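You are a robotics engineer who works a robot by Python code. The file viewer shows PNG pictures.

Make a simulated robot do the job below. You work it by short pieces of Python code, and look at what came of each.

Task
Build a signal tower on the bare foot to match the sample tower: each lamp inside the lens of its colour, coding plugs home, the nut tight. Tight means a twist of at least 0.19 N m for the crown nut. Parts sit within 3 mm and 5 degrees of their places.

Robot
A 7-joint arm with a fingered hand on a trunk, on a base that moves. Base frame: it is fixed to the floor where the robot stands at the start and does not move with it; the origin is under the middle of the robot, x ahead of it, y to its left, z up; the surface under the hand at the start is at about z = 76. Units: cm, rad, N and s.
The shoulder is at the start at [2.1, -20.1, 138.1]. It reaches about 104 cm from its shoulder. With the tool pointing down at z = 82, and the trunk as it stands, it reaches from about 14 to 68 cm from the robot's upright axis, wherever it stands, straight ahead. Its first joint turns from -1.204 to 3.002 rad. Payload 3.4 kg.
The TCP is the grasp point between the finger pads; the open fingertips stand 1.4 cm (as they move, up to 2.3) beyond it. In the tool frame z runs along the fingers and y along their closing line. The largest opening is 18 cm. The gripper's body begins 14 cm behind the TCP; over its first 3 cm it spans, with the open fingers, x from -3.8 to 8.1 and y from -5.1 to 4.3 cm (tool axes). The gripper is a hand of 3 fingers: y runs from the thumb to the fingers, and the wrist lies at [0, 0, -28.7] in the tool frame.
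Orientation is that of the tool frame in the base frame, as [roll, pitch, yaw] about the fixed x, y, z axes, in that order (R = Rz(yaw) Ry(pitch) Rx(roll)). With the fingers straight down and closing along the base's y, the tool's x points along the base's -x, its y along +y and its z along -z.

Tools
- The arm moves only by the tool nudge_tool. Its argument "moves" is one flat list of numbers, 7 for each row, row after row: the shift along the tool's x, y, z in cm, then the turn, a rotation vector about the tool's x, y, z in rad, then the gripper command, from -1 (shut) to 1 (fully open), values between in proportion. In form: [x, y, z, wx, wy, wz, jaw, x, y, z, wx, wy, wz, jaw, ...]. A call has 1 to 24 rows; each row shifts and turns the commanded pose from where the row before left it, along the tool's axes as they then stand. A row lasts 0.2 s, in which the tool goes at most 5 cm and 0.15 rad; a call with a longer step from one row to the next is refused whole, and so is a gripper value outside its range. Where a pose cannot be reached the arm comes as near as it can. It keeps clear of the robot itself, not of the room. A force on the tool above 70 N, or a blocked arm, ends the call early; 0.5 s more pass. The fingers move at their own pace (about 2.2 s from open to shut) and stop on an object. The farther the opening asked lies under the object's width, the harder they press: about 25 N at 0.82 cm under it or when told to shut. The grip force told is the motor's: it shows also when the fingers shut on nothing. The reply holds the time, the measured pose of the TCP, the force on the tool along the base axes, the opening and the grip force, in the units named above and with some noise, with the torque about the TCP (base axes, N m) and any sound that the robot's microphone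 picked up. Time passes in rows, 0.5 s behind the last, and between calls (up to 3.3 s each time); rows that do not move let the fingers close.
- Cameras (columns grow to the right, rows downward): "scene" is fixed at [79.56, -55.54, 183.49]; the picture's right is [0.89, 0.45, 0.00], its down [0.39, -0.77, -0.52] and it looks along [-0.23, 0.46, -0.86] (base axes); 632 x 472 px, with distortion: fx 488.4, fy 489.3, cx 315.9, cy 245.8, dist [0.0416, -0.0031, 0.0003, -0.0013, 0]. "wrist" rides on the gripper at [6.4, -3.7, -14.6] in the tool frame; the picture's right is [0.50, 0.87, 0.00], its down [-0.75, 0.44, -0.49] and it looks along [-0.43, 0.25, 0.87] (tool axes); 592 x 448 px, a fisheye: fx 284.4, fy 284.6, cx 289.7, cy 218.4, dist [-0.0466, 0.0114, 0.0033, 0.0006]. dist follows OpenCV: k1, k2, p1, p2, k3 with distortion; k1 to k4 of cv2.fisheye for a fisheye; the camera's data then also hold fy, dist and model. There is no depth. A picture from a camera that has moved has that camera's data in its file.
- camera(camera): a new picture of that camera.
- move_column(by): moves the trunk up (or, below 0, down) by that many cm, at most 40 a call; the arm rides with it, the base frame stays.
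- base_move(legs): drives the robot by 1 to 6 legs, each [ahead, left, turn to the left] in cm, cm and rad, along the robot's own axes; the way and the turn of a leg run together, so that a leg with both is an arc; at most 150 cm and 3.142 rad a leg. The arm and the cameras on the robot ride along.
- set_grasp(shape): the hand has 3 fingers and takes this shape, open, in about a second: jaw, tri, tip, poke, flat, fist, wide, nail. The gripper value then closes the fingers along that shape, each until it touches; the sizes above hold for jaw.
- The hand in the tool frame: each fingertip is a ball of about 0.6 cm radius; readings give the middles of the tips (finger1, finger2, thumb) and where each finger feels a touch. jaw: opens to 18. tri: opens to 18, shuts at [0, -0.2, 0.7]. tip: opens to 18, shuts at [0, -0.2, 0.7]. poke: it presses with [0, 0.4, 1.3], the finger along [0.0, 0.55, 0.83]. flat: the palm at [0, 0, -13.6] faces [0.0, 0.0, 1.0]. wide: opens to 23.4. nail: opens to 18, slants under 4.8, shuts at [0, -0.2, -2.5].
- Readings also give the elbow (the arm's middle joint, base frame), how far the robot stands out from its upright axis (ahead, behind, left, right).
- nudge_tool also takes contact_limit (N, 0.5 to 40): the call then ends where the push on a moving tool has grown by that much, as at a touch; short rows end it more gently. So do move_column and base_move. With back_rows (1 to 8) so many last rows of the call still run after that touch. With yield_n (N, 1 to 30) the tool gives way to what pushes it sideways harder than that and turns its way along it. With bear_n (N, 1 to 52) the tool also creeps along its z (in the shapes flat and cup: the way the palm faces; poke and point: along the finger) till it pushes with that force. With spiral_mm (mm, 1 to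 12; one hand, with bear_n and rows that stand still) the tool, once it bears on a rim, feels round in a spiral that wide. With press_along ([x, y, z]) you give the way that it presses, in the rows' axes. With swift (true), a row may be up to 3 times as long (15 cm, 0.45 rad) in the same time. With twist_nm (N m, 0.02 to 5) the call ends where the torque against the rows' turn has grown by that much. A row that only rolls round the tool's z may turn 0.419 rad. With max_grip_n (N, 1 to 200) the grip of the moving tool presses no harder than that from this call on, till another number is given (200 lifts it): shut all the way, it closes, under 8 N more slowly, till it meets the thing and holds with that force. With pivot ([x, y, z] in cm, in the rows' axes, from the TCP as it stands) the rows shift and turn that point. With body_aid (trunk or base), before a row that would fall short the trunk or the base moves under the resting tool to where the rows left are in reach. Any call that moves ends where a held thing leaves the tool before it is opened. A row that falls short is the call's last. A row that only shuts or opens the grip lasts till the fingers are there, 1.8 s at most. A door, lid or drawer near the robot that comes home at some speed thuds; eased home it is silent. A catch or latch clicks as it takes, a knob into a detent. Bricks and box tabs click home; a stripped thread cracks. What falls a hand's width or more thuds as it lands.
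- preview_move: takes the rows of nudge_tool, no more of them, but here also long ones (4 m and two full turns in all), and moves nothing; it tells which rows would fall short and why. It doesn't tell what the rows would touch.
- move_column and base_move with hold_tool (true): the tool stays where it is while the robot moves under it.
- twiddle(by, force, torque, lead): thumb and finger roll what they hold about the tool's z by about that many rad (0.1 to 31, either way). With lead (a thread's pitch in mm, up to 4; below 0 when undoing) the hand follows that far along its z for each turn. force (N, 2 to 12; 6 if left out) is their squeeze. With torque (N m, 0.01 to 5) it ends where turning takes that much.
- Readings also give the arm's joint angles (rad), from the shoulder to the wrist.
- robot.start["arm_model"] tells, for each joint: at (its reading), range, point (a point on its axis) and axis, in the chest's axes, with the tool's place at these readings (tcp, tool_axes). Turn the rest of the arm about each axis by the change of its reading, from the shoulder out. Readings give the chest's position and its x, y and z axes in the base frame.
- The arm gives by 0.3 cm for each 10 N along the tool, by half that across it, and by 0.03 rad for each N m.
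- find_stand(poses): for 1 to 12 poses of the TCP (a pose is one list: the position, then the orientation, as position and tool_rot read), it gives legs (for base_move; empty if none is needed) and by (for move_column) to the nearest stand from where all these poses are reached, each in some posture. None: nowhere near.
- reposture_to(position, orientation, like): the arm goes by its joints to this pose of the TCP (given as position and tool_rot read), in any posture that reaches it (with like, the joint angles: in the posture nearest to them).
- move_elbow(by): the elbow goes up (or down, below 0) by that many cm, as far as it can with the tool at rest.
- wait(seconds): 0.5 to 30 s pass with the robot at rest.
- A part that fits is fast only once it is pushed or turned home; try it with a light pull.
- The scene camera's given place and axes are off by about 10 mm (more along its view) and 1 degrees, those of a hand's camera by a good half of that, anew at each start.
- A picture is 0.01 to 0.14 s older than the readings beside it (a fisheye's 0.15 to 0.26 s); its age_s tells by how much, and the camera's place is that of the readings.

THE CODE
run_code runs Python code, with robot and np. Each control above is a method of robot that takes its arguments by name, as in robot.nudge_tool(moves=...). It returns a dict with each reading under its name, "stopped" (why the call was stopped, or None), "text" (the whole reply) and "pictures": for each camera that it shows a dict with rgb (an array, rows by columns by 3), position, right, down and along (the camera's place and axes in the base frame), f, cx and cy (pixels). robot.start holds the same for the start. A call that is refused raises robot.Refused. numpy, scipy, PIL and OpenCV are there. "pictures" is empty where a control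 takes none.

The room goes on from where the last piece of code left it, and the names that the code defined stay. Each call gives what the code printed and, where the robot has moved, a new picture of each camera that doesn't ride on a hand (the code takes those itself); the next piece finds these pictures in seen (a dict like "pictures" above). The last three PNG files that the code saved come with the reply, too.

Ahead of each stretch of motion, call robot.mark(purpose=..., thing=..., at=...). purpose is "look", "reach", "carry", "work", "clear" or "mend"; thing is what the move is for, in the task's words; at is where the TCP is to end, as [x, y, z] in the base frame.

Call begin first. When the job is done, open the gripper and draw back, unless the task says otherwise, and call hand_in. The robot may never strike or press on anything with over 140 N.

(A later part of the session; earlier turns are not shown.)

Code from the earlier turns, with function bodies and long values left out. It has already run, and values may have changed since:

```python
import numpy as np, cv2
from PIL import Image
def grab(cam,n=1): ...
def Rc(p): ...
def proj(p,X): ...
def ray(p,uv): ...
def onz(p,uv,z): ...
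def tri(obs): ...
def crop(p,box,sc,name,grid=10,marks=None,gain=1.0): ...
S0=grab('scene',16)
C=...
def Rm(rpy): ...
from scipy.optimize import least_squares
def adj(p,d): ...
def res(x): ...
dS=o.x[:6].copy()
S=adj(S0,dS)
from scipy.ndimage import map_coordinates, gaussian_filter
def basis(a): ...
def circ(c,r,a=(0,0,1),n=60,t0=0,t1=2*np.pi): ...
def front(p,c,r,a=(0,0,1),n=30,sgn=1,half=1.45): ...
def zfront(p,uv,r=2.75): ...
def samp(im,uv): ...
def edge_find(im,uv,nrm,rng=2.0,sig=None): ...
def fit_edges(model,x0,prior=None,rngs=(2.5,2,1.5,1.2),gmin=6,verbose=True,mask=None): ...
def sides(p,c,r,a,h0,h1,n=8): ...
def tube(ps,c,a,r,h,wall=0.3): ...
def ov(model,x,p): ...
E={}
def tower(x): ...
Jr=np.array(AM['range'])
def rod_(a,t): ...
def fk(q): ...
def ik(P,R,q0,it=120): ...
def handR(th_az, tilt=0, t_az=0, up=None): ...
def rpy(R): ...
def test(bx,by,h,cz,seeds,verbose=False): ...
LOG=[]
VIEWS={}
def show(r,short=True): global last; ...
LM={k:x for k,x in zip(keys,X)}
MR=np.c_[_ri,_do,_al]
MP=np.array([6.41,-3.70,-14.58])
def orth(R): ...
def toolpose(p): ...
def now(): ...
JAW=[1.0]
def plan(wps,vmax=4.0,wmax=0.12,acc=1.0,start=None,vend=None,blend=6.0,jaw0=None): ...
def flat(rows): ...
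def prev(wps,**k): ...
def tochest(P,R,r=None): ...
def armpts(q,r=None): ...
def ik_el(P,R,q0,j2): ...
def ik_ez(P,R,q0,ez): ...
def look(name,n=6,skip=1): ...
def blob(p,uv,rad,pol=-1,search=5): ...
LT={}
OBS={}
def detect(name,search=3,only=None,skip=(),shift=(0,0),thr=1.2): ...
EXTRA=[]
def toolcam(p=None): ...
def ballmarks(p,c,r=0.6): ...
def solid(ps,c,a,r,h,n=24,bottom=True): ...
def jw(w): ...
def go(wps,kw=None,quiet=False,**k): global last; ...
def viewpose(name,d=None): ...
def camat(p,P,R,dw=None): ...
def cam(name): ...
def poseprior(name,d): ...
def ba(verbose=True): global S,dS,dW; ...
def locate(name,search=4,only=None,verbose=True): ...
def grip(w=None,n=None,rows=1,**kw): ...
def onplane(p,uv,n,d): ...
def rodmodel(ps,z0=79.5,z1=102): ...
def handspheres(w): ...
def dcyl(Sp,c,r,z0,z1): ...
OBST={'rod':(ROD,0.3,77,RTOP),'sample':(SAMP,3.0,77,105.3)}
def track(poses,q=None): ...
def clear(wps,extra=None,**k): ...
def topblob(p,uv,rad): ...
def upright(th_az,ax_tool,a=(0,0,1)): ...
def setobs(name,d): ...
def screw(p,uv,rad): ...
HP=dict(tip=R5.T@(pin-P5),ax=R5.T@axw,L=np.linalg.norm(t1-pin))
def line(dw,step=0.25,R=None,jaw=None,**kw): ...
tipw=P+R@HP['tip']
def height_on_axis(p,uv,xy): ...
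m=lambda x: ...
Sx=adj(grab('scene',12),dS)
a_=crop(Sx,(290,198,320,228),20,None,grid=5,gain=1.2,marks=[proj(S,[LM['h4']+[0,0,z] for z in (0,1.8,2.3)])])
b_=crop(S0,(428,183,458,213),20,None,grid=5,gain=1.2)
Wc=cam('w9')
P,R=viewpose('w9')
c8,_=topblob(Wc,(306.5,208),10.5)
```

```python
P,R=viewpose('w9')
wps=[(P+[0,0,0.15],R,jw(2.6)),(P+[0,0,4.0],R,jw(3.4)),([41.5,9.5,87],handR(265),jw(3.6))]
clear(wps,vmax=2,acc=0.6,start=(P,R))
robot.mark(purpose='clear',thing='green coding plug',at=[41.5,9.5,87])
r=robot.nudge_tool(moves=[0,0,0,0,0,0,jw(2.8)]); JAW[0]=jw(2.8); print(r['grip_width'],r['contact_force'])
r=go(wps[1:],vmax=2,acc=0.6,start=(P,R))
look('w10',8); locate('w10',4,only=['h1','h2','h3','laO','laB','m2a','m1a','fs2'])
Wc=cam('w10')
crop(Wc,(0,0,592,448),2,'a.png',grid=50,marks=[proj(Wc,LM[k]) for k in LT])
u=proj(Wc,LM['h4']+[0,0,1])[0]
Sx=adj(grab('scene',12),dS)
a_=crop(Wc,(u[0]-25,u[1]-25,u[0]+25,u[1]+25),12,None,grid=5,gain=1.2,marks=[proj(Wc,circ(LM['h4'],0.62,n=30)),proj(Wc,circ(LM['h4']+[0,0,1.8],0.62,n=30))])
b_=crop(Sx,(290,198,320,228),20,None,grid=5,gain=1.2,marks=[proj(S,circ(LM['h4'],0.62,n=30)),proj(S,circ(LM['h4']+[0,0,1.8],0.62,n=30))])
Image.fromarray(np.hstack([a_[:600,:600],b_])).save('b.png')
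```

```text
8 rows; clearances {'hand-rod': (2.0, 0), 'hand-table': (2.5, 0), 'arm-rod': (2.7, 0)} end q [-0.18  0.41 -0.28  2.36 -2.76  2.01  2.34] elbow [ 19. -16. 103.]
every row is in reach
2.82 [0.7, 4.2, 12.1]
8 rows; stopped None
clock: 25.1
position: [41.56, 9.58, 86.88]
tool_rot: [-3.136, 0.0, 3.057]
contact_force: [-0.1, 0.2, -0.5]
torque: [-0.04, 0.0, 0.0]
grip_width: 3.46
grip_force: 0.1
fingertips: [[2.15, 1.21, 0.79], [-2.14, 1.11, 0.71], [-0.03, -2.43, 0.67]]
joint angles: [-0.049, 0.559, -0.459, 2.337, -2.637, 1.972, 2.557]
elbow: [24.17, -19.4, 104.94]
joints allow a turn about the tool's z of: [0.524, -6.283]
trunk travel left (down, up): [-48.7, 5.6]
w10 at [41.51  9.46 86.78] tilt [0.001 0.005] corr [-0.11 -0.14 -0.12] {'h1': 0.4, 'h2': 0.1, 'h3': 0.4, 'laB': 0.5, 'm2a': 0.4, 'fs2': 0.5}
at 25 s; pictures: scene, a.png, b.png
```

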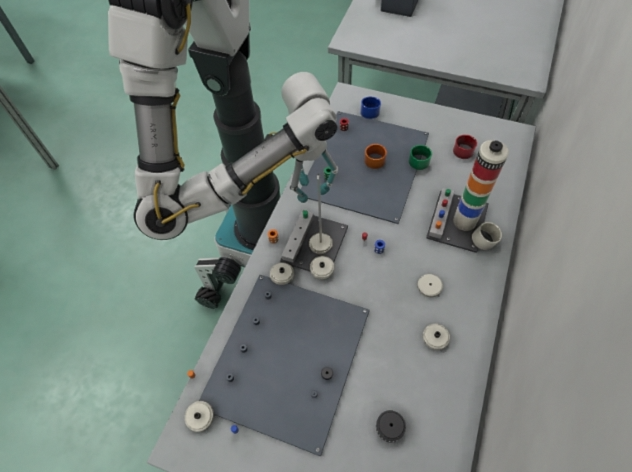

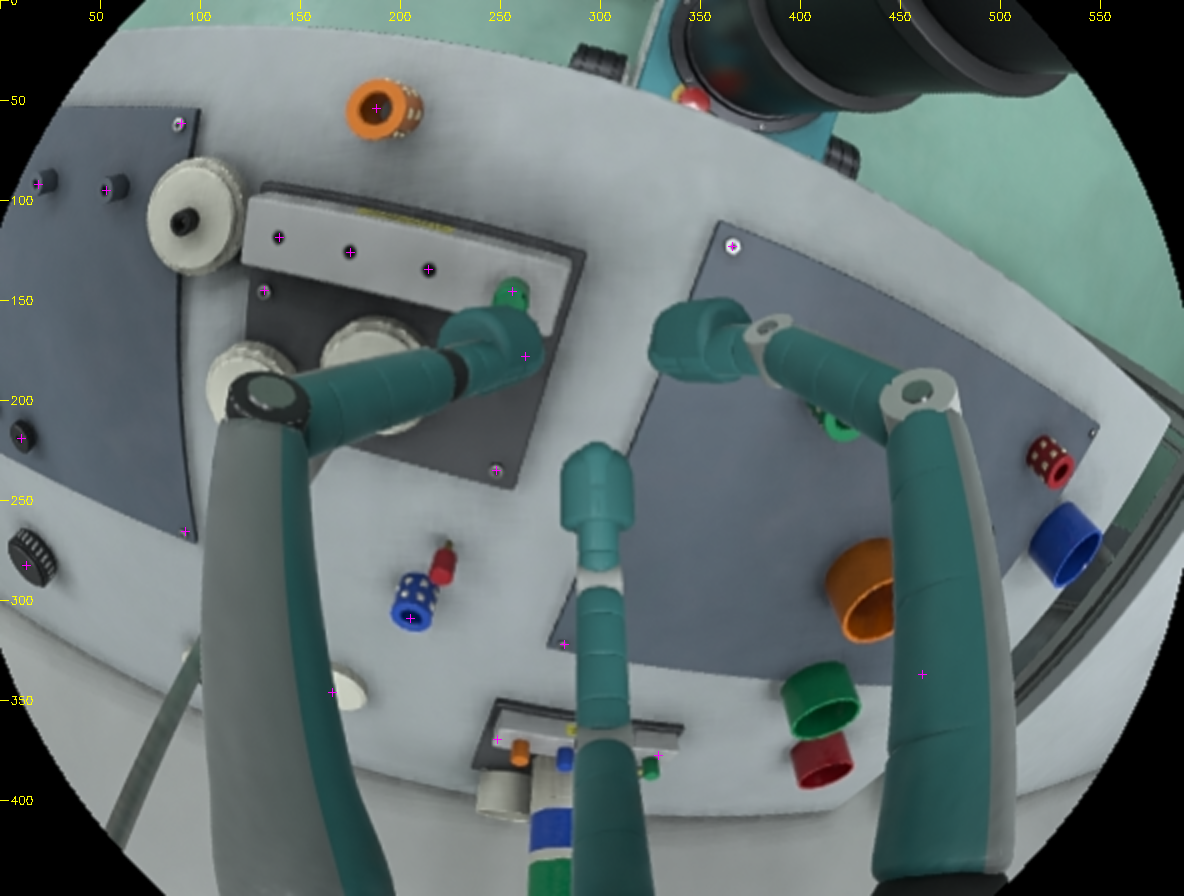

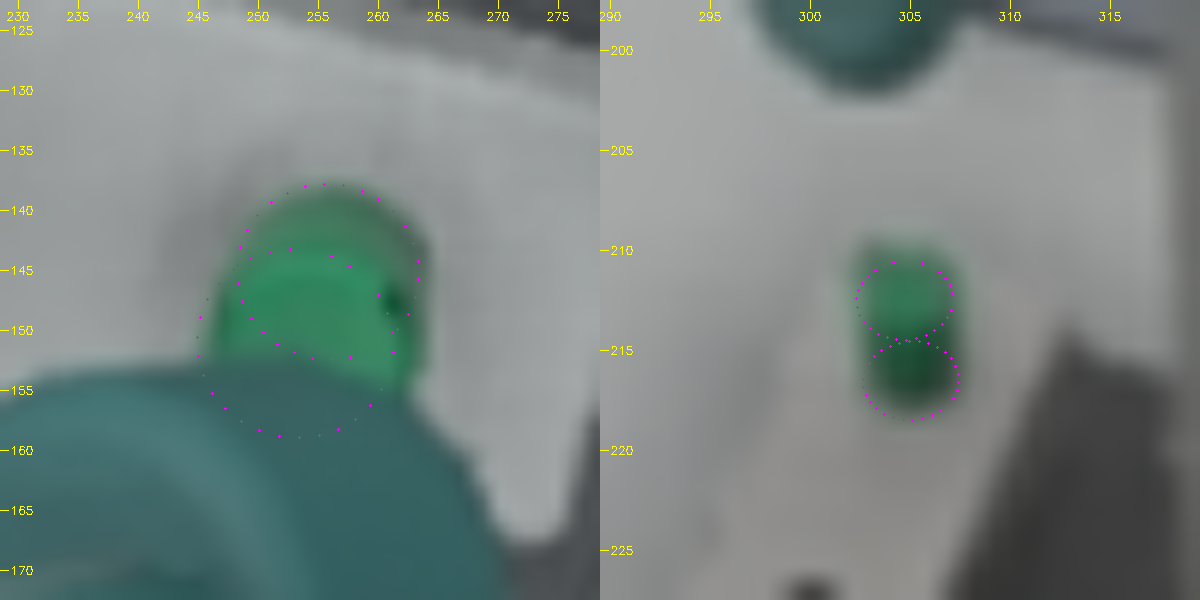

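```python
W10=cam('w10');W6c=cam('w6')
m=lambda x:solid([S,cam('w2'),cam('w3'),W6c,W10],x[:3],(0,0),x[3],x[4])
E['plR']=fit_edges(m,[57.8,7.9,77.5,0.62,1.75],rngs=(3,2,1.5,1.2))
m=rodmodel([(S,(78.7,102)),(cam('w0'),(78.7,102)),(cam('w2'),(78.7,101)),(cam('w3'),(78.7,87)),(W6c,(78.7,90))])
RODF=fit_edges(m,[48.5,1.5,0,0,0.28],rngs=(2.5,1.5,1.2),gmin=3)
ROD=RODF[:2].copy(); OBST['rod']=(ROD,0.3,77,104.6); SAMP=np.array([78.9,24.2]);OBST['sample']=(SAMP,3.0,77,105.4)
def sim(wps,q0,start,**k):
    rows,poses=plan(wps,start=start,**k); qs=track(poses,q0); res={}
    for i,((P,R),row,q) in enumerate(zip(poses,rows,qs)):
        H=handspheres((row[6]+1)*9); H[:,:3]=P+H[:,:3]@R.T
        pts=armpts(q)[2]; A=np.array([[*(pts[a]+(pts[b]-pts[a])*t),r] for a,b,r in((1,3,6.5),(3,5,5.5)) for t in np.linspace(0,1,14)]+[[*pts[3],8]])
        for nm,Sp in(('hand',H),('arm',A)):
            for n,o_ in OBST.items():
                d=dcyl(Sp,*o_).min()
                if d<res.get((nm,n),(99,))[0]: res[(nm,n)]=(d,i)
    qs=np.array(qs); err=np.linalg.norm(armpts(qs[-1])[0]-poses[-1][0])
    print(len(rows),'rows',{a+'-'+b:(round(float(d),1),i) for (a,b),(d,i) in res.items() if d<8},'q',qs[-1].round(2),'margin',np.minimum(qs-Jr[:,0],Jr[:,1]-qs).min(0).round(1),'elbow',armpts(qs[-1])[2][3].round(0),'err',err.round(1))
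    return qs[-1],poses[-1]
xr=E['plR']
for ez in (118,124,130):
    st=viewpose('w10'); q=np.array(last['joint angles'])
    for z in np.linspace(105,ez,8): q=ik_ez(*st,q,z)
    print('ez',ez,q.round(2),armpts(q)[2][3].round(0))
    q,st=sim([([49,15,87],handR(280)),([xr[0]+0.5,12,86],handR(298)),([xr[0],xr[1],83],),([xr[0],xr[1],79.3],)],q,st)
    q,st=sim([([xr[0],xr[1],86],),([51,15,87],handR(285)),([40,11,86],handR(277)),([42.1,2.5,83],),([42.1,2.5,80.5],)],q,st)
    q,st=sim([([42.1,2.5,86],),([39,-12,87],),([53,-46.5,85],),([53,-46.5,79.3],)],q,st)
    q,st=sim([([53,-46.5,86],),([42,-12,87],),([42.5,-1.1,83],),([42.5,-1.1,80.5],)],q,st)
```

```text
fit [57.785  7.791 77.345  0.643  1.682] sd [0.007 0.007 0.013 0.007 0.02 ] medres px 0.18 n 287
fit [48.476  1.412 -0.001  0.002  0.276] sd [0.01  0.008 0.001 0.001 0.003] medres px 0.12 n 190
ez 118 [ 0.65  0.9  -1.28  2.28 -2.29  1.57  3.1 ] [ 41. -26. 118.]
11 rows {'hand-rod': (2.9, 9), 'arm-rod': (2.7, 10)} q [ 0.75  0.82 -1.27  1.74 -2.16  1.34  2.12] margin [1.8 1.2 1.3 0.3 0.6 0.4 0. ] elbow [ 44. -24. 118.] err 0.0
14 rows {'hand-rod': (1.1, 3), 'arm-rod': (2.2, 13)} q [ 0.54  1.08 -1.31  2.17 -2.34  1.3   2.73] margin [1.7 1.2 1.3 0.2 0.5 0.4 0.1] elbow [ 37. -31. 121.] err 0.0
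20 rows {'hand-rod': (1.0, 3), 'arm-rod': (2.8, 0)} q [ 0.49  1.5  -1.42  1.08 -1.08  0.74  0.95] margin [1.6 0.8 1.1 0.2 0.5 0.6 0.3] elbow [ 29. -38. 133.] err 0.0
18 rows {'hand-rod': (-0.1, 15), 'arm-rod': (2.2, 17)} q [ 0.51  1.17 -1.28  2.16 -2.31  1.23  2.65] margin [1.6 0.8 1.2 0.3 0.6 0.8 0.3] elbow [ 35. -33. 123.] err 0.0
ez 124 [ 1.02  0.88 -1.7   2.27 -2.21  1.4   3.27] [ 47. -25. 124.]
11 rows {'hand-rod': (2.9, 9), 'arm-rod': (3.5, 10)} q [ 0.88  0.83 -1.46  1.73 -2.1   1.26  2.18] margin [2.  1.2 1.1 0.3 0.6 0.5 0. ] elbow [ 46. -24. 121.] err 0.0
14 rows {'hand-rod': (1.1, 3), 'arm-rod': (2.2, 13)} q [ 0.72  1.08 -1.51  2.17 -2.32  1.25  2.8 ] margin [1.9 1.2 1.1 0.2 0.5 0.5 0. ] elbow [ 39. -31. 123.] err 0.0
20 rows {'hand-rod': (1.0, 3), 'arm-rod': (2.8, 0)} q [ 0.69  1.5  -1.64  1.09 -1.05  0.73  0.94] margin [1.8 0.8 0.9 0.2 0.6 0.7 0.2] elbow [ 29. -38. 134.] err 0.0
18 rows {'hand-rod': (-0.1, 15), 'arm-rod': (2.2, 17)} q [ 0.71  1.18 -1.51  2.16 -2.29  1.17  2.72] margin [1.9 0.8 0.9 0.3 0.6 0.8 0.3] elbow [ 37. -33. 125.] err 0.0
ez 130 [ 1.33  0.79 -2.05  2.26 -2.15  1.21  3.43] [ 52. -22. 130.]
11 rows {'hand-rod': (2.9, 9), 'arm-rod': (4.0, 10)} q [ 0.98  0.83 -1.59  1.73 -2.06  1.2   2.22] margin [1.9 1.2 0.8 0.3 0.7 0.5 0. ] elbow [ 47. -23. 122.] err 0.0
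14 rows {'hand-rod': (1.1, 3), 'arm-rod': (2.2, 13)} q [ 0.83  1.07 -1.64  2.17 -2.31  1.21  2.84] margin [1.9 1.2 0.9 0.3 0.6 0.6 0. ] elbow [ 41. -30. 124.] err 0.0
20 rows {'hand-rod': (1.0, 3), 'arm-rod': (2.8, 0)} q [ 0.81  1.5  -1.79  1.09 -1.02  0.72  0.93] margin [2.  0.8 0.8 0.2 0.6 0.7 0.2] elbow [ 30. -38. 134.] err 0.0
18 rows {'hand-rod': (-0.1, 15), 'arm-rod': (2.2, 17)} q [ 0.83  1.17 -1.65  2.16 -2.28  1.14  2.76] margin [2.  0.8 0.8 0.3 0.6 0.8 0.2] elbow [ 38. -33. 126.] err 0.0
at 25 s; pictures: none, as the robot has not moved
```

```python
robot.mark(purpose='reach',thing='red coding plug',at=[float(xr[0]),float(xr[1]),79.2])
wps=[([45,16,88],handR(292))]
q,st=sim(wps,last['joint angles'],viewpose('w10'),vmax=2.5)
for z in np.linspace(105,124,8): q=ik_ez(*st,q,z)
print(q.round(2))
wps2=[([54,16.5,86.5],handR(296)),([xr[0]+0.2,xr[1]+1.5,83.5],handR(298)),([xr[0],xr[1],82.2],)]
sim(wps2,q,st,vmax=2.5)
r=go(wps,start=viewpose('w10'),vmax=2.5,quiet=True)
print(r['elbow'],r['joint angles'])
r=robot.move_elbow(by=float(124-r['elbow'][2])); show(r)
look('w11',6); locate('w11',4,only=['h1','h2','h3','laO','laB','m2a','m1a','fs2','m2b'])
sim(wps2,last['joint angles'],viewpose('w11'),vmax=2.5)
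crop(cam('w11'),(0,0,592,448),2,'a.png',grid=50,marks=[proj(cam('w11'),LM[k]) for k in LT])
```

```text
6 rows {'hand-rod': (5.3, 2), 'arm-rod': (5.7, 5)} q [ 0.19  0.48 -0.65  2.2  -2.59  2.    2.22] margin [1.1 0.9 1.9 0.2 0.2 0.  0.5] elbow [ 32. -15. 104.] err 0.0
[ 1.11  0.69 -1.7   2.13 -2.1   1.42  2.83]
10 rows {'hand-rod': (2.9, 9), 'arm-rod': (6.1, 9)} q [ 1.12  0.85 -1.71  1.78 -1.99  1.18  2.26] margin [1.8 1.1 0.9 0.4 0.8 0.6 0.2] elbow [ 49. -24. 126.] err 0.0
[38.34, -17.49, 108.26] [0.417, 0.588, -0.906, 2.178, -2.416, 1.887, 2.433]
clock: 28.9
position: [44.92, 16.16, 88.16]
tool_rot: [3.138, 0.0, -2.746]
contact_force: [-0.1, 0.5, 0.1]
torque: [-0.03, -0.03, -0.02]
grip_width: 3.46
grip_force: 0.0
fingertips: [[2.15, 1.21, 0.79], [-2.14, 1.11, 0.71], [-0.03, -2.43, 0.67]]
joint angles: [1.15, 0.661, -1.735, 2.136, -2.087, 1.408, 2.864]
elbow: [52.53, -17.39, 124.17]
trunk travel left (down, up): [-48.7, 5.6]
w11 at [45.11 16.27 88.18] tilt [ 0.002 -0.004] corr [ 0.29 -0.1   0.03] {'m2a': 0.1, 'fs2': 0.8}
10 rows {'hand-rod': (2.9, 9), 'arm-rod': (6.2, 9)} q [ 1.16  0.84 -1.75  1.78 -1.98  1.16  2.28] margin [1.8 1.1 0.8 0.4 0.8 0.6 0.2] elbow [ 49. -23. 126.] err 0.0
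at 29 s; pictures: scene, a.png
```

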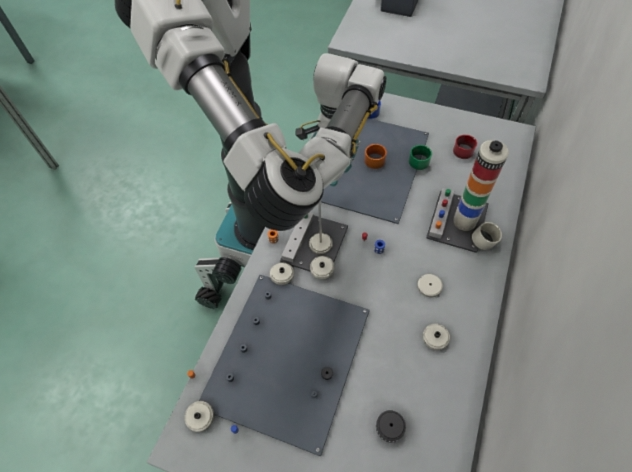

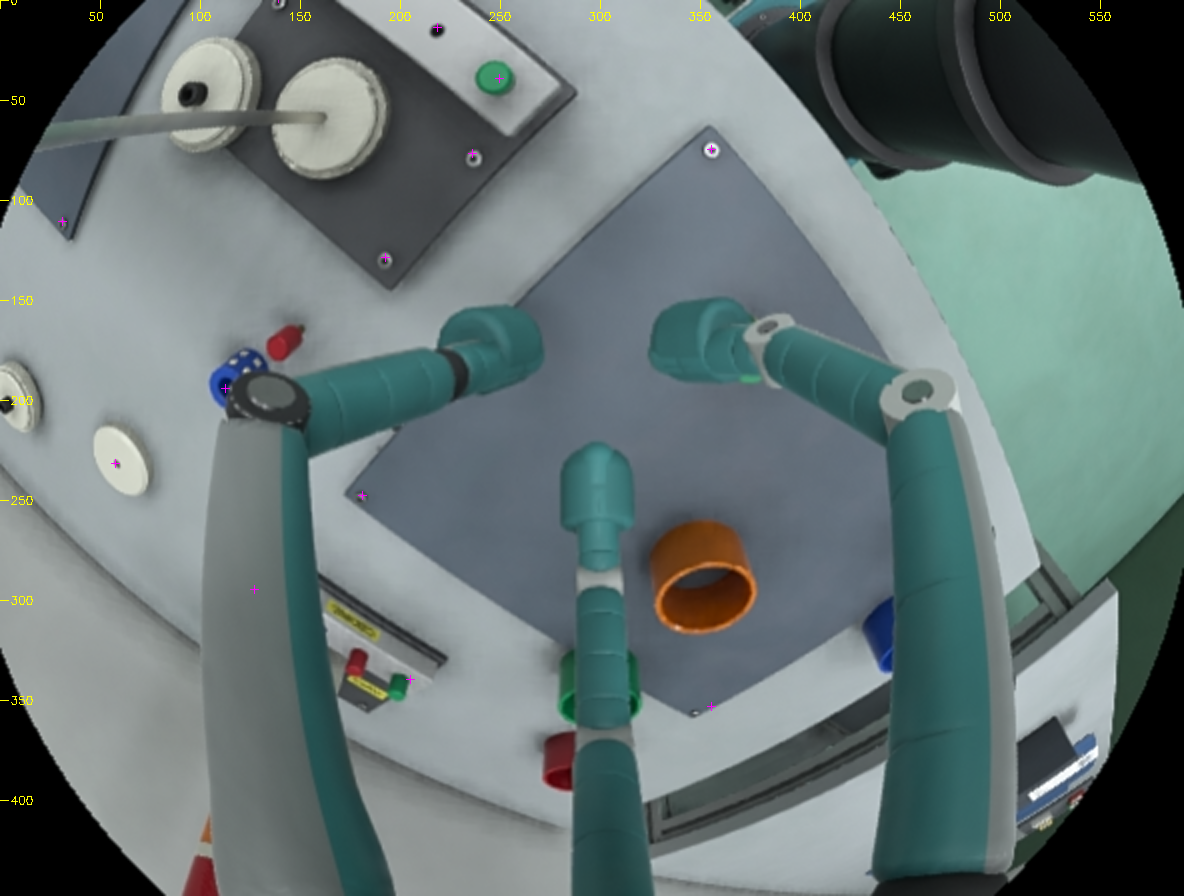

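```python
def detect(name,search=3,only=None,skip=(),shift=(0,0),thr=1.2):
    p=cam(name);OBS[name]={}
    im=p['rgb']; teal=((im[...,1]-im[...,0]>14)&(im[...,2]-im[...,0]>14)&(np.abs(im[...,2]-im[...,1])<12))
    teal=gaussian_filter(teal.astype(float),2.5)
    for k,(pol,r,sg) in LT.items():
        if (only and k not in only) or k in skip or k in GONE: continue
        uv=proj(p,LM[k])[0]+shift; dist=np.linalg.norm(LM[k]-p['position']); rad=r*p['f']/dist
        if name!='S' and np.hypot(uv[0]-p['cx'],uv[1]-p['cy'])>285: continue
        if pol==1 and rad>3.0:
            b=blob(p,uv,rad*1.3,1,search)
            if b is not None:
                b2=blob(p,b[0],rad*0.4,-1,2); b=b2 if b2 is not None and b2[1]>2 else None
        else: b=blob(p,uv,rad,pol,search)
        if b is None or b[1]<thr: continue
        if teal[int(round(b[0][1])),int(round(b[0][0]))]>0.15: continue
        OBS[name][k]=b[0]
    return {k:np.round(v-proj(p,LM[k])[0],1).tolist() for k,v in OBS[name].items()}
GONE={'h4','m2c','ss2'}
GC=np.array([0.08,0.26,0.0])     # where a plug ends up between the tips
Rp=handR(298)
Pp=np.array([xr[0],xr[1],82.0])-Rp@GC
r=go([([54,16.5,86.5],handR(296)),([xr[0]+0.2,xr[1]+1.5,83.5],Rp),(Pp,Rp,jw(3.0))],start=viewpose('w11'),vmax=2.5,vend=0.6)
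look('w12',8); locate('w12',4)
Wc=cam('w12')
m=lambda x:solid([Wc],[x[0],x[1],xr[2]],(0,0),x[2],xr[4])
x=fit_edges(m,[xr[0],xr[1],0.64],rngs=(3,2,1.5))
P,R=viewpose('w12'); print('plug in tool',R.T@(np.array([x[0],x[1],78.3])-P))
crop(Wc,(0,0,592,448),2,'a.png',grid=50,marks=[proj(Wc,LM[k]) for k in OBS['w12']])
crop(Wc,(255,140,340,225),9,'b.png',grid=5,marks=ov(m,x,Wc))
```

```text
11 rows; stopped None
clock: 31.6
position: [57.79, 7.52, 82.05]
tool_rot: [3.14, -0.004, -2.653]
contact_force: [0.0, 0.4, 0.5]
torque: [-0.02, -0.01, 0.0]
grip_width: 2.9
grip_force: 0.0
fingertips: [[1.81, 1.13, 0.83], [-1.76, 1.09, 0.66], [0.02, -2.15, 0.65]]
joint angles: [1.152, 0.836, -1.752, 1.789, -1.981, 1.173, 2.286]
elbow: [49.56, -23.28, 126.31]
joints allow a turn about the tool's z of: [0.698, -5.411]
trunk travel left (down, up): [-48.7, 5.6]
w12 at [57.75  7.77 82.16] tilt [0.004 0.   ] corr [-0.1   0.17  0.17] {'h3': 0.0, 'cap': 0.4, 'fs2': 0.2}
fit [57.746  7.765  0.66 ] sd [0.005 0.005 0.004] medres px 0.12 n 58
plug in tool [-0.00752439 -0.00522755  3.85754   ]
at 32 s; pictures: scene, a.png, b.png
```

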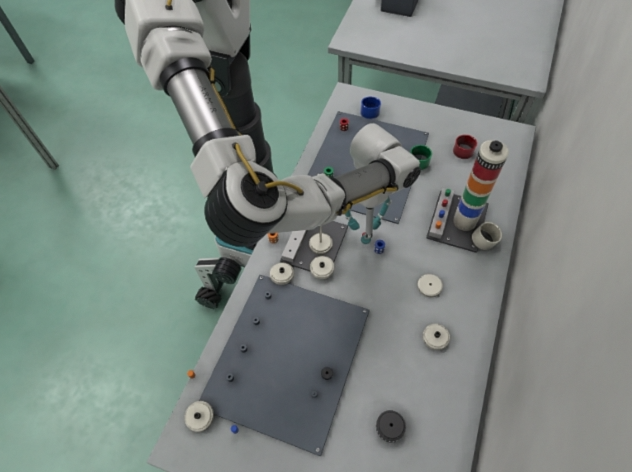

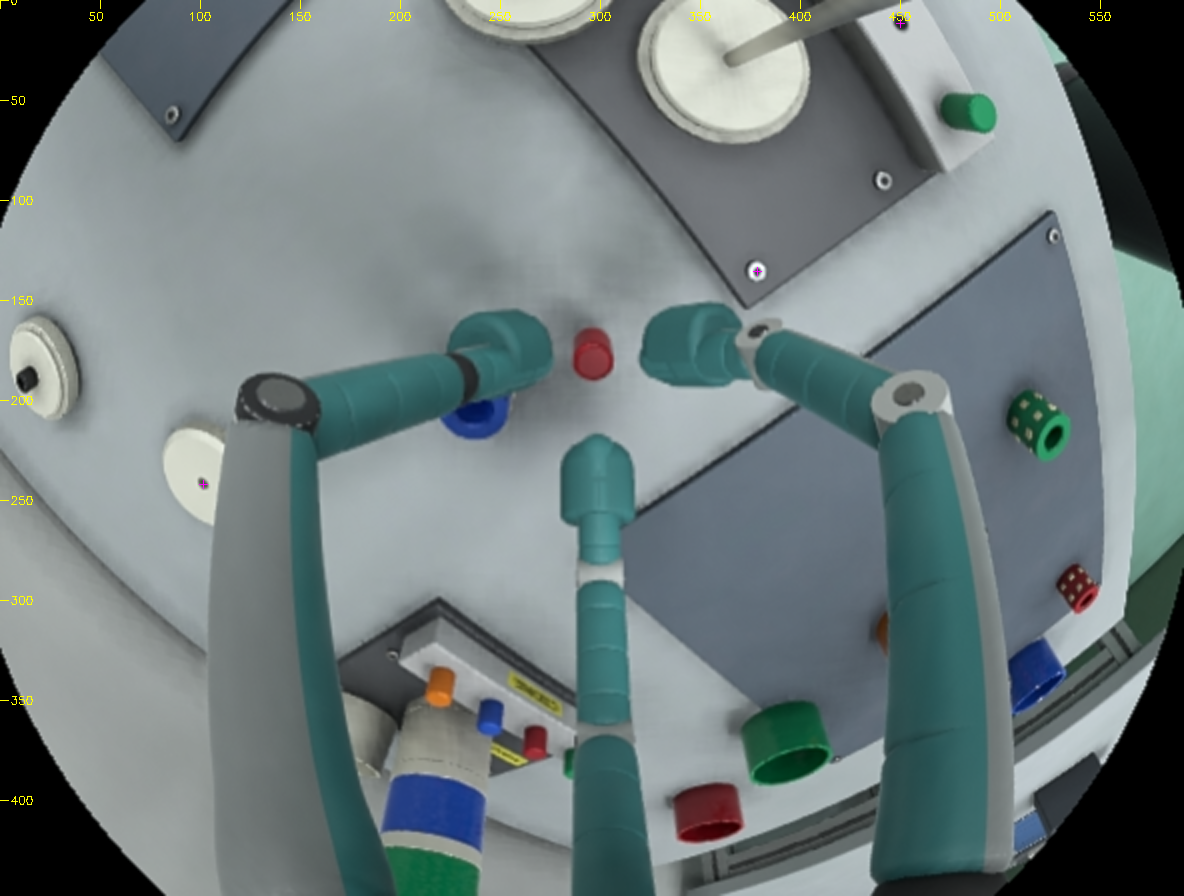

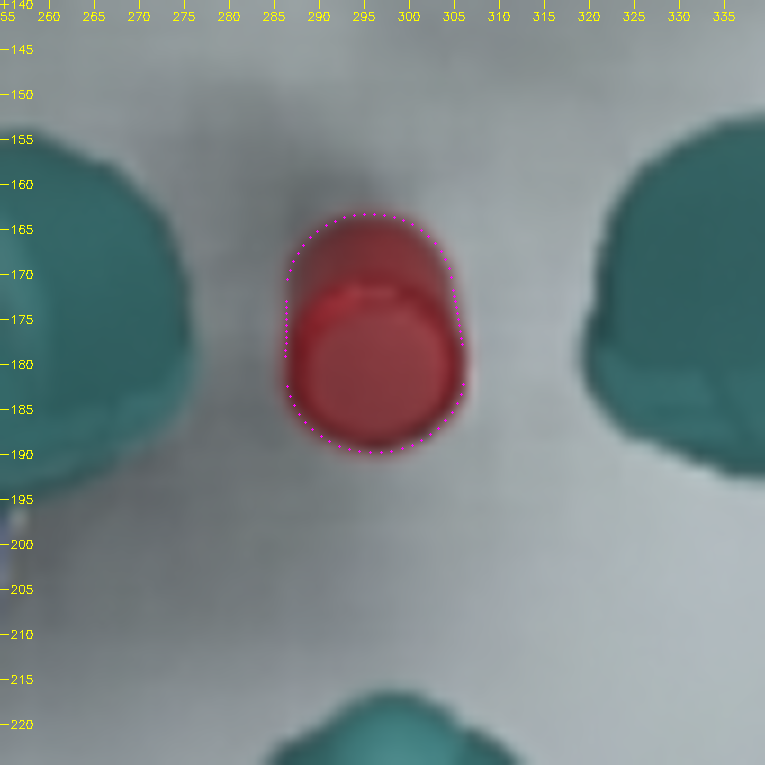

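```python
def detect(name,search=3,only=None,skip=(),shift=(0,0),thr=1.2):
    p=cam(name);OBS[name]={}
    im=p['rgb']; teal=((im[...,1]-im[...,0]>18)&(im[...,2]-im[...,0]>18)&(np.abs(im[...,2]-im[...,1])<9))
    teal=gaussian_filter(teal.astype(float),2.5)
    for k,(pol,r,sg) in LT.items():
        if (only and k not in only) or k in skip or k in GONE: continue
        uv=proj(p,LM[k])[0]+shift; dist=np.linalg.norm(LM[k]-p['position']); rad=r*p['f']/dist
        if name!='S' and np.hypot(uv[0]-p['cx'],uv[1]-p['cy'])>285: continue
        if pol==1 and rad>2.6:
            g=im.mean(2); u,v=np.round(uv).astype(int); h=search+9
            if u<h or v<h or u>=g.shape[1]-h or v>=g.shape[0]-h: continue
            sub=g[v-h:v+h+1,u-h:u+h+1]; yy,xx=np.mgrid[-8:9,-8:9]; rr=np.hypot(xx,yy)
            ring=np.exp(-0.5*((rr-0.8*rad)/0.8)**2); core=np.exp(-0.5*(rr/0.9)**2); out=np.exp(-0.5*((rr-1.7*rad)/0.8)**2)
            K=ring/ring.sum()-0.7*core/core.sum()-0.3*out/out.sum()
            d=cv2.filter2D(sub,-1,K.astype(np.float32))[8:-8,8:-8]; j,i=np.unravel_index(np.argmax(d),d.shape)
            if i in(0,d.shape[1]-1) or j in(0,d.shape[0]-1) or d[j,i]<8: continue
            b=blob(p,(u+i-search-1,v+j-search-1),1.2,-1,2)
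        else: b=blob(p,uv,rad,pol,search)
        if b is None or b[1]<thr: continue
        if teal[int(round(b[0][1])),int(round(b[0][0]))]>0.3: continue
        OBS[name][k]=b[0]
    return {k:np.round(v-proj(p,LM[k])[0],1).tolist() for k,v in OBS[name].items()}
for n in('w10','w11','w12'): print(n,detect(n,4,skip=('laB',) if n!='w10' else ()))
for n in('w7','w8','w9','w5'): OBS.pop(n,None)
EXTRA[:]=[lambda d:((MP+MR@d[:3])-np.array([5.84,-3.91,-14.3]))/np.array([0.07,0.07,0.2])]
ba()
W12=cam('w12')
m=lambda x:solid([S8,W12,cam('w11')],x[:3],(0,0),x[3],x[4])
S8=adj(grab('scene',8),dS)
x=fit_edges(m,[*LM['h4'][:2],79.0,0.65,1.7],rngs=(2,1.5,1.2)); print('strip top',LM['h4'])
crop(W12,(455,30,515,90),12,'a.png',grid=5,marks=ov(m,x,W12)+[proj(W12,circ(LM['h4'],0.65,n=30))])
crop(W12,(190,305,300,395),10,'b.png',grid=5)
```

```text
w10 {'h1': [-0.4, -0.0], 'h2': [-0.1, 0.0], 'h3': [0.4, 0.2], 'p1': [-1.3, -0.0], 'nut': [-2.1, 0.1], 'laO': [-1.5, -0.6], 'laB': [0.5, -0.0], 'm1a': [-2.0, 0.6], 'm2a': [0.6, -0.1], 'fs1': [-0.5, 1.3], 'fs2': [0.0, 1.3], 'ss1': [-0.6, 1.5]}
w11 {'h3': [-0.2, 1.5], 'cap': [1.0, 0.1], 'm2a': [0.5, 0.6], 'fs2': [-0.4, 1.7], 'fs3': [0.2, 2.5]}
w12 {'h3': [-0.0, 0.0], 'cap': [-0.1, -0.4], 'm1b': [-2.3, 0.4], 'm2a': [1.6, -0.6], 'fs2': [-0.1, 0.2], 'fs3': [0.7, 1.4]}
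dW [-0.4457  0.18    0.4986 -0.0004 -0.0041  0.0144] sd [0.0524 0.0943 0.1575 0.0012 0.0011 0.0016] cam in tool [  5.84  -3.89 -14.23]
S 20 med 0.18 {} 
w0 16 med 0.09 {} ([0.1, 0.05, 0.08], [0.1, -1.1, -0.1], [-0.04, 0.04, -0.06])
w1 19 med 0.24 {} ([0.11, -0.18, 0.02], [-0.3, -1.5, 0.4], [0.05, -0.03, -0.02])
w2 19 med 0.22 {} ([0.01, -0.1, -0.02], [-1.7, 0.1, 0.7], [-0.06, -0.07, -0.1])
w3 8 med 0.17 {} ([0.04, -0.18, 0.06], [0.2, -0.2, 0.5], [0.03, 0.13, -0.05])
w4 5 med 0.15 {} ([-0.08, 0.0, 0.08], [-1.4, 1.3, 0.5], [-0.02, 0.06, 0.11])
w6 9 med 0.21 {} ([-0.11, 0.05, 0.02], [-0.5, 0.5, 2.5], [-0.02, 0.08, -0.03])
w10 12 med 0.36 {'laO': 1.0, 'm1a': 1.1} ([-0.08, -0.12, -0.22], [1.9, 0.5, -6.2], [-0.03, -0.1, -0.2])
w11 5 med 0.31 {} ([0.2, -0.12, 0.05], [-0.6, -3.3, 0.6], [0.1, 0.08, 0.04])
w12 6 med 0.36 {'m1b': 0.9} ([-0.1, 0.18, 0.1], [0.2, -0.2, 0.2], [-0.04, 0.26, 0.04])
h1 [43.03 -4.64 78.71]; h2 [42.59 -1.07 78.71]; h3 [42.16  2.49 78.69]; h4 [41.75  6.07 78.7 ]; p1 [ 43.71 -17.25  78.  ]; p2 [ 44.53 -24.18  77.99]; p3 [ 45.34 -31.11  78.  ]; p4 [ 46.18 -38.03  78.  ]; nut [ 64.73 -27.8   77.96]; buz [ 81.29 -31.69  78.67]; cap [77.38  2.78 77.08]; laO [36.47 -2.11 78.69]; laB [62.31  7.05 78.66]; m1a [ 39.64 -13.67  76.65]; m1b [ 66.01 -10.49  76.64]; m1c [ 69.79 -42.37  76.64]; m2a [36.33 13.99 76.65]; m2b [62.7  17.06 76.65]; fs1 [46.53 -5.72 76.89]; fs2 [51.27  8.6  76.89]; fs3 [44.93  7.82 76.89]; ss1 [77.01 17.08 76.9 ]; 
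fit [41.737  6.105 78.84   0.672  1.666] sd [0.006 0.005 0.019 0.005 0.025] medres px 0.17 n 117
strip top [41.7456901   6.07389549 78.70108831]
at 32 s; pictures: a.png, b.png
```

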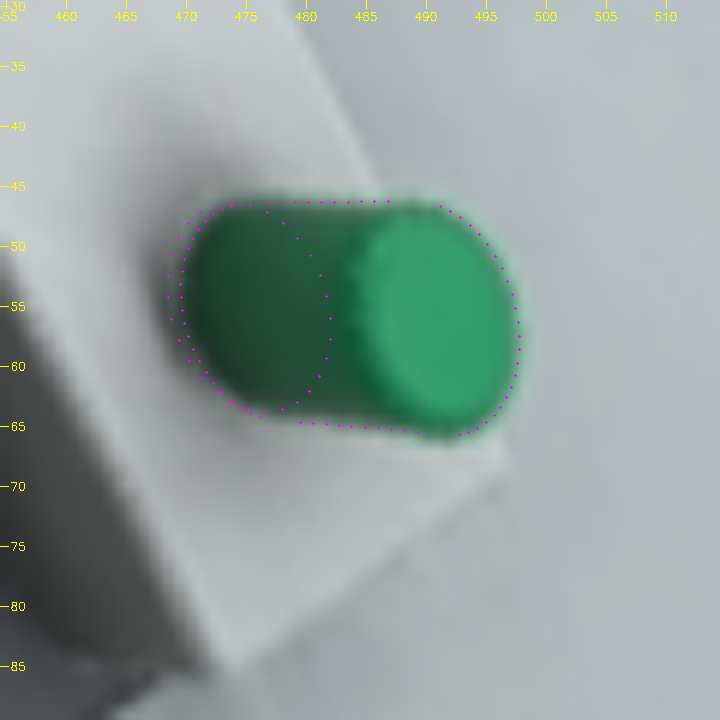

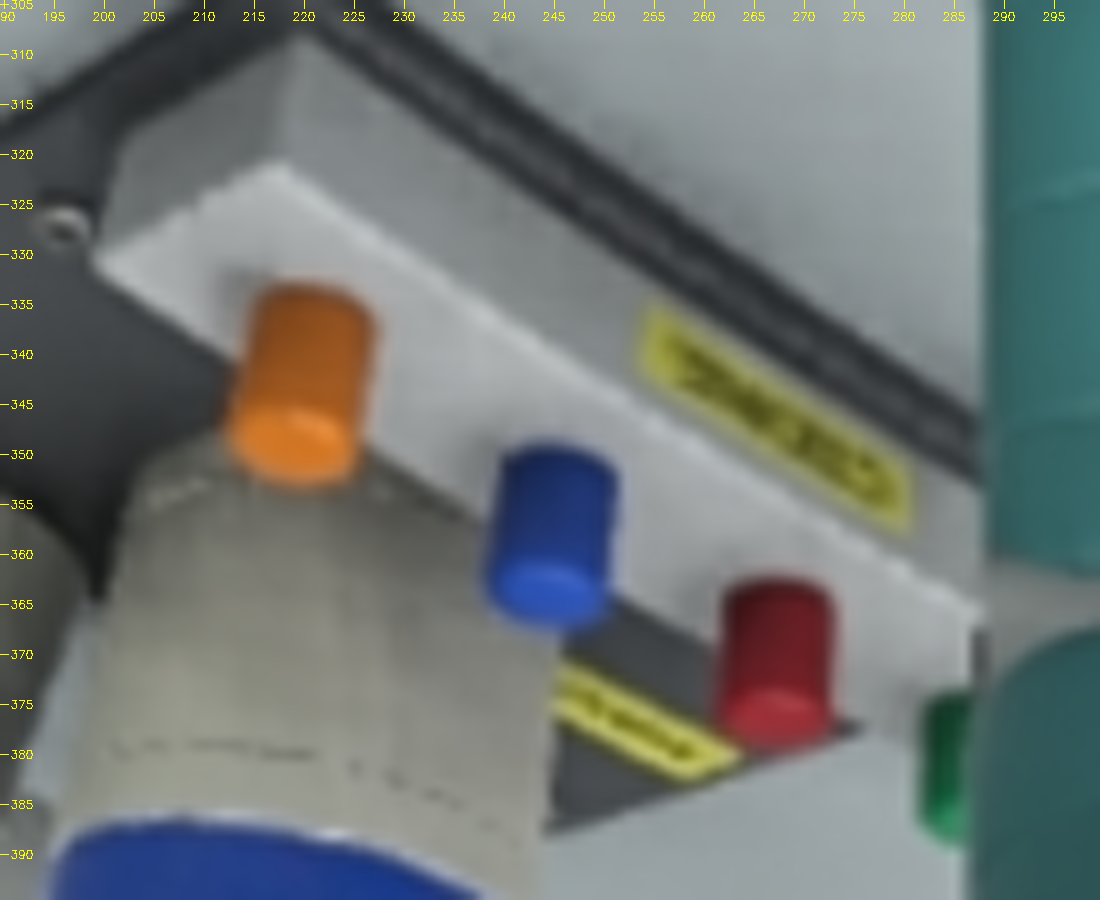

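```python
m=lambda x:solid([S,cam('w2'),cam('w3'),cam('w6'),cam('w10'),cam('w11'),W12],x[:3],(0,0),x[3],x[4])
xr=fit_edges(m,xr,rngs=(2,1.5,1.2))
m=lambda x:solid([W12],[x[0],x[1],xr[2]],(0,0),x[2],xr[4])
x=fit_edges(m,[xr[0],xr[1],0.65],rngs=(2,1.5))
TC=toolcam(); 
# the green plug's resting spot between the tips, in the present calibration
tp=onplane(TC,(296.3,182.6),np.array([0,0,1.]),2.72); to=onplane(TC,(306.7,205.9),np.array([0,0,1.]),-0.28); print(tp,to,tp+(to-tp)*(2.02/3))
GC=np.r_[(tp+(to-tp)*(2.02/3))[:2],0]-[0,0.03,0]
Pp=np.array([x[0],x[1],xr[2]+xr[4]+0.12])-Rp@GC; print(Pp,viewpose('w12')[0])
r=go([(Pp,Rp,jw(2.6))],start=viewpose('w12'),vmax=1.0,acc=0.5,quiet=True)
look('w13',6); locate('w13',3); Wc=cam('w13')
m=lambda x:solid([Wc],[x[0],x[1],xr[2]],(0,0),x[2],xr[4])
x=fit_edges(m,[xr[0],xr[1],0.65],rngs=(3,2,1.5))
P,R=viewpose('w13'); off=R.T@(np.array([x[0],x[1],P[2]-0.7])-P)-GC; print('off',off,'top',topblob(Wc,proj(Wc,[x[0],x[1],xr[2]+xr[4]])[0],11))
crop(Wc,(255,150,340,235),9,'b.png',grid=5,marks=ov(m,x,Wc))
```

```text
fit [57.827  7.799 77.192  0.657  1.646] sd [0.006 0.005 0.011 0.005 0.018] medres px 0.2 n 395
fit [57.794  7.755  0.666] sd [0.005 0.005 0.004] medres px 0.12 n 58
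[ 0.02366005 -0.08636372  2.72      ] [ 0.12992456  0.42929507 -0.28      ] [0.09521149 0.26084653 0.7       ]
[57.9865372   7.59541757 78.95760593] [57.75209617  7.77550422 82.08865464]
w13 at [58.   7.4 79. ] tilt [-0.007  0.003] corr [-0.11 -0.07  0.03] {'cap': 1.3, 'laB': 1.2, 'm1b': 1.3, 'm2a': 0.3, 'fs2': 0.3, 'fs3': 0.6}
fit [57.745  7.806  0.648] sd [0.006 0.006 0.004] medres px 0.13 n 56
off [-0.05878489  0.25170014  0.69672894] top (array([306.76355557, 203.76779045]), np.float64(10.56236224000154))
at 33 s; pictures: scene, b.png
```

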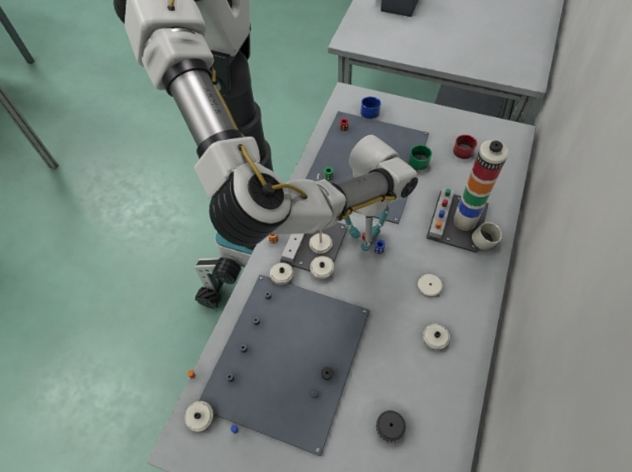

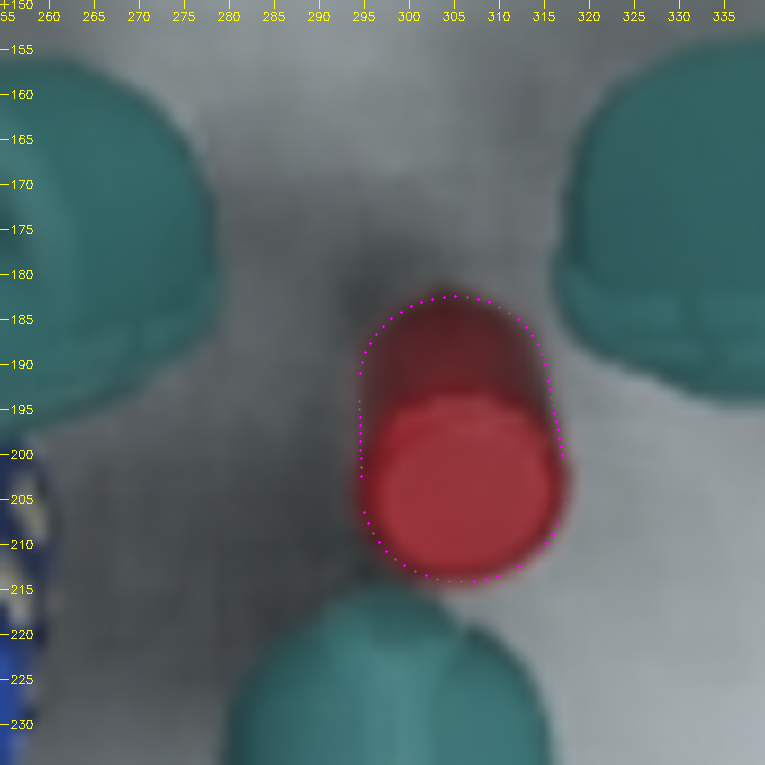

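```python
look('w13b',4)
p=VIEWS['w13b']['p']; print(p['position'],VIEWS['w13']['p']['position'],p['age_s'],topblob(p,(306.7,203.8),11))
print(last['position'],last['clock'])
```

```text
[54.1   1.23 93.54] [54.1   1.23 93.54] 0.252 (array([306.78351922, 203.83876383]), np.float64(10.55341796483563))
[57.99, 7.42, 78.94] 33.0
at 33 s; pictures: none, as the robot has not moved
```

```python
def go(wps,kw=None,quiet=False,settle=2,**k):
    global last
    rows,_=plan(wps,**k); kw=kw or {}
    if settle: rows=np.vstack([rows]+[[0,0,0,0,0,0,rows[-1,6]]]*settle)
    if len(rows)>24: print('split',len(rows))
    for i in range(0,len(rows),24):
        r=robot.nudge_tool(moves=flat(rows[i:i+24]),**kw); JAW[0]=float(rows[i:i+24][-1,6])
        if r['stopped']: break
    if not quiet or r['stopped']: print(len(rows),'rows; stopped',r['stopped']); show(r)
    else: last=r; LOG.append(r); print(len(rows),'rows ->',r['position'],'F',r['contact_force'],'w',r['grip_width'],'elbow',r['elbow'],r['joint angles'])
    return r
j=JAW[0]
r=robot.nudge_tool(moves=[off[0],off[1]+0.02,0,0,0,0,j, 0,0,0,0,0,0,j, 0,0,0,0,0,0,j, 0,0,0,0,0,0,-1, 0,0,0,0,0,0,-1],max_grip_n=6); JAW[0]=-1; show(r)
look('w14',6); locate('w14',3); Wc=cam('w14')
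print(topblob(Wc,(303,202),11))
crop(Wc,(265,160,335,230),11,'b.png',grid=5,gain=1.4)
```

```text
clock: 35.4
position: [58.12, 7.67, 78.9]
tool_rot: [-3.137, 0.004, -2.653]
contact_force: [1.1, 0.4, -0.4]
mean force: [-0.1, 0.03, 0.25]
torque: [0.0, -0.04, 0.03]
grip_width: 1.08
grip_force: 5.6
fingertips: [[0.87, 0.51, 0.75], [-1.08, 0.55, 0.67], [0.03, -1.05, 0.55]]
touch: [[0.53, 0.31, 0.74], [-0.73, 0.41, 0.64], [-0.07, -0.59, 0.55]]
joint angles: [1.117, 0.801, -1.778, 1.723, -2.019, 1.115, 2.29]
elbow: [49.55, -22.49, 125.08]
joints allow a turn about the tool's z of: [0.873, -5.411]
trunk travel left (down, up): [-48.7, 5.6]
w14 at [57.98  7.59 78.81] tilt [-0.007  0.002] corr [-0.06 -0.09 -0.08] {'cap': 0.6, 'laB': 0.4, 'm1b': 1.2, 'm2a': 1.0, 'fs2': 0.1, 'fs3': 0.5}
(array([299.05881475, 205.12449886]), np.float64(10.652375044248997))
at 35 s; pictures: scene, b.png
```

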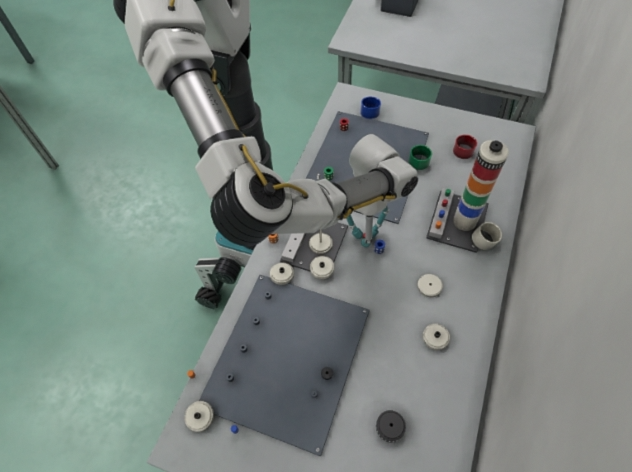

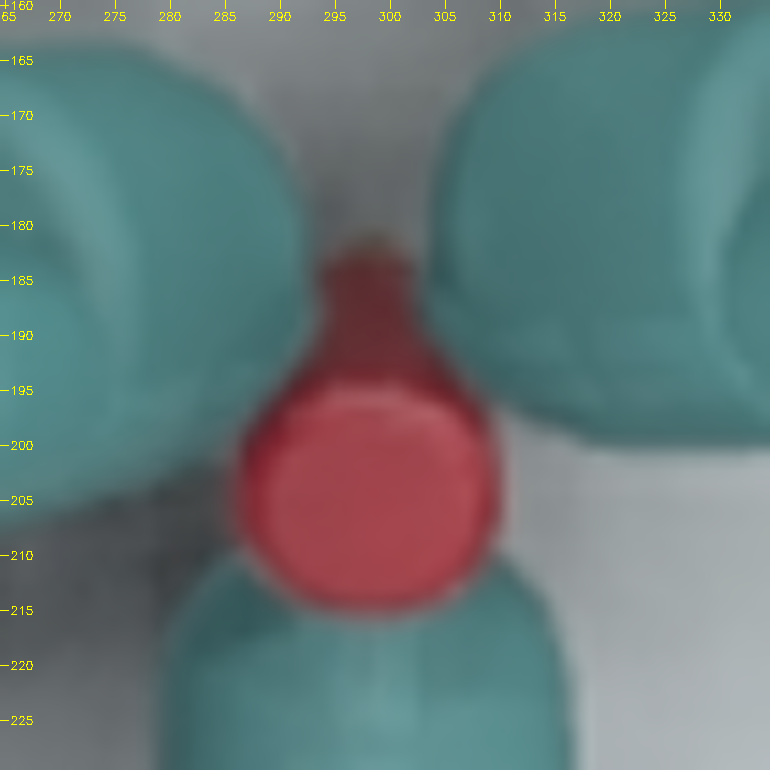

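```python
def outline(p,uv,rad,t0=-0.2,t1=np.pi+0.2):
    "centre of the plug's top from the outer edge of its lower half in the picture"
    c=np.array(uv,float); r=rad
    for it in range(4):
        t=np.linspace(t0,t1,40); nr=np.c_[np.cos(t),0.92*np.sin(t)]
        e,g=edge_find(p['rgb'],c+r*nr,nr,1.5); ok=g>4
        o=least_squares(lambda x:np.r_[(np.linalg.norm((e[ok]-x[:2])/[1,0.92],axis=1)-x[2])/0.4,(x[2]-rad)/0.3],[*c,r],loss='cauchy'); c=o.x[:2]; r=o.x[2]
    return c,r
def heldplug(name,pin,ztop,uv):
    Wc=cam(name);P,R=viewpose(name); c,r=outline(Wc,uv,11.8); t1=onz(Wc,c,ztop)[0]; ax=(t1-pin)/np.linalg.norm(t1-pin)
    H=dict(tip=R.T@(pin-P),ax=R.T@ax,L=np.linalg.norm(t1-pin)); print(c.round(1),round(r,1),H,'lean',np.degrees(np.arccos(ax[2])).round(1),'pin px',proj(Wc,pin).round(1)); return H
print(outline(cam('w13'),(305.7,203.5),11.8), proj(cam('w13'),[x[0],x[1],xr[2]+xr[4]]))
HP=heldplug('w14',np.array([x[0],x[1],xr[2]+xr[4]-2.95]),xr[2]+xr[4],(298.5,204.5))
h3=LM['h3']
Rg=upright(283,HP['ax']); Pg=h3+[0,0,0.45]-Rg@HP['tip']; print(Pg,-Rg[:,2])
P,R=viewpose('w14')
wps=[(P+[0,0,6],),([53,16,87],handR(298)),([40,13,87],handR(292)),([39.5,4,85.5],Rg),(Pg+[0,0,1.5],Rg),(Pg,Rg)]
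sim(wps,last['joint angles'],(P,R),vmax=3.2); prev(wps,vmax=3.2)
```

```text
(array([305.94587372, 203.35608722]), np.float64(11.748227272212162)) [[306.14886831 204.09794211]]
[298.3 204.4] 12.1 {'tip': array([0.12662632, 0.31708887, 2.92109649]), 'ax': array([-0.08476941, -0.0901729 , -0.99231151]), 'L': np.float64(2.970137588154172)} lean 6.7 pin px [[302.4 183. ]]
[42.05470338  2.41551405 82.08093496] [-0.10288131  0.06879284  0.99231194]
17 rows {'hand-rod': (2.0, 3), 'arm-rod': (4.7, 0)} q [ 0.96  1.   -1.8   2.27 -2.44  1.33  2.95] margin [1.8 1.1 0.7 0.1 0.4 0.6 0. ] elbow [ 43. -28. 124.] err 0.0
17 rows: every row is in reach
fingertips at the last pose, as now bent (base frame): [[41.1, 2.5, 81.3], [43.0, 3.1, 81.4], [42.3, 1.3, 81.6]]
at 35 s; pictures: scene
```

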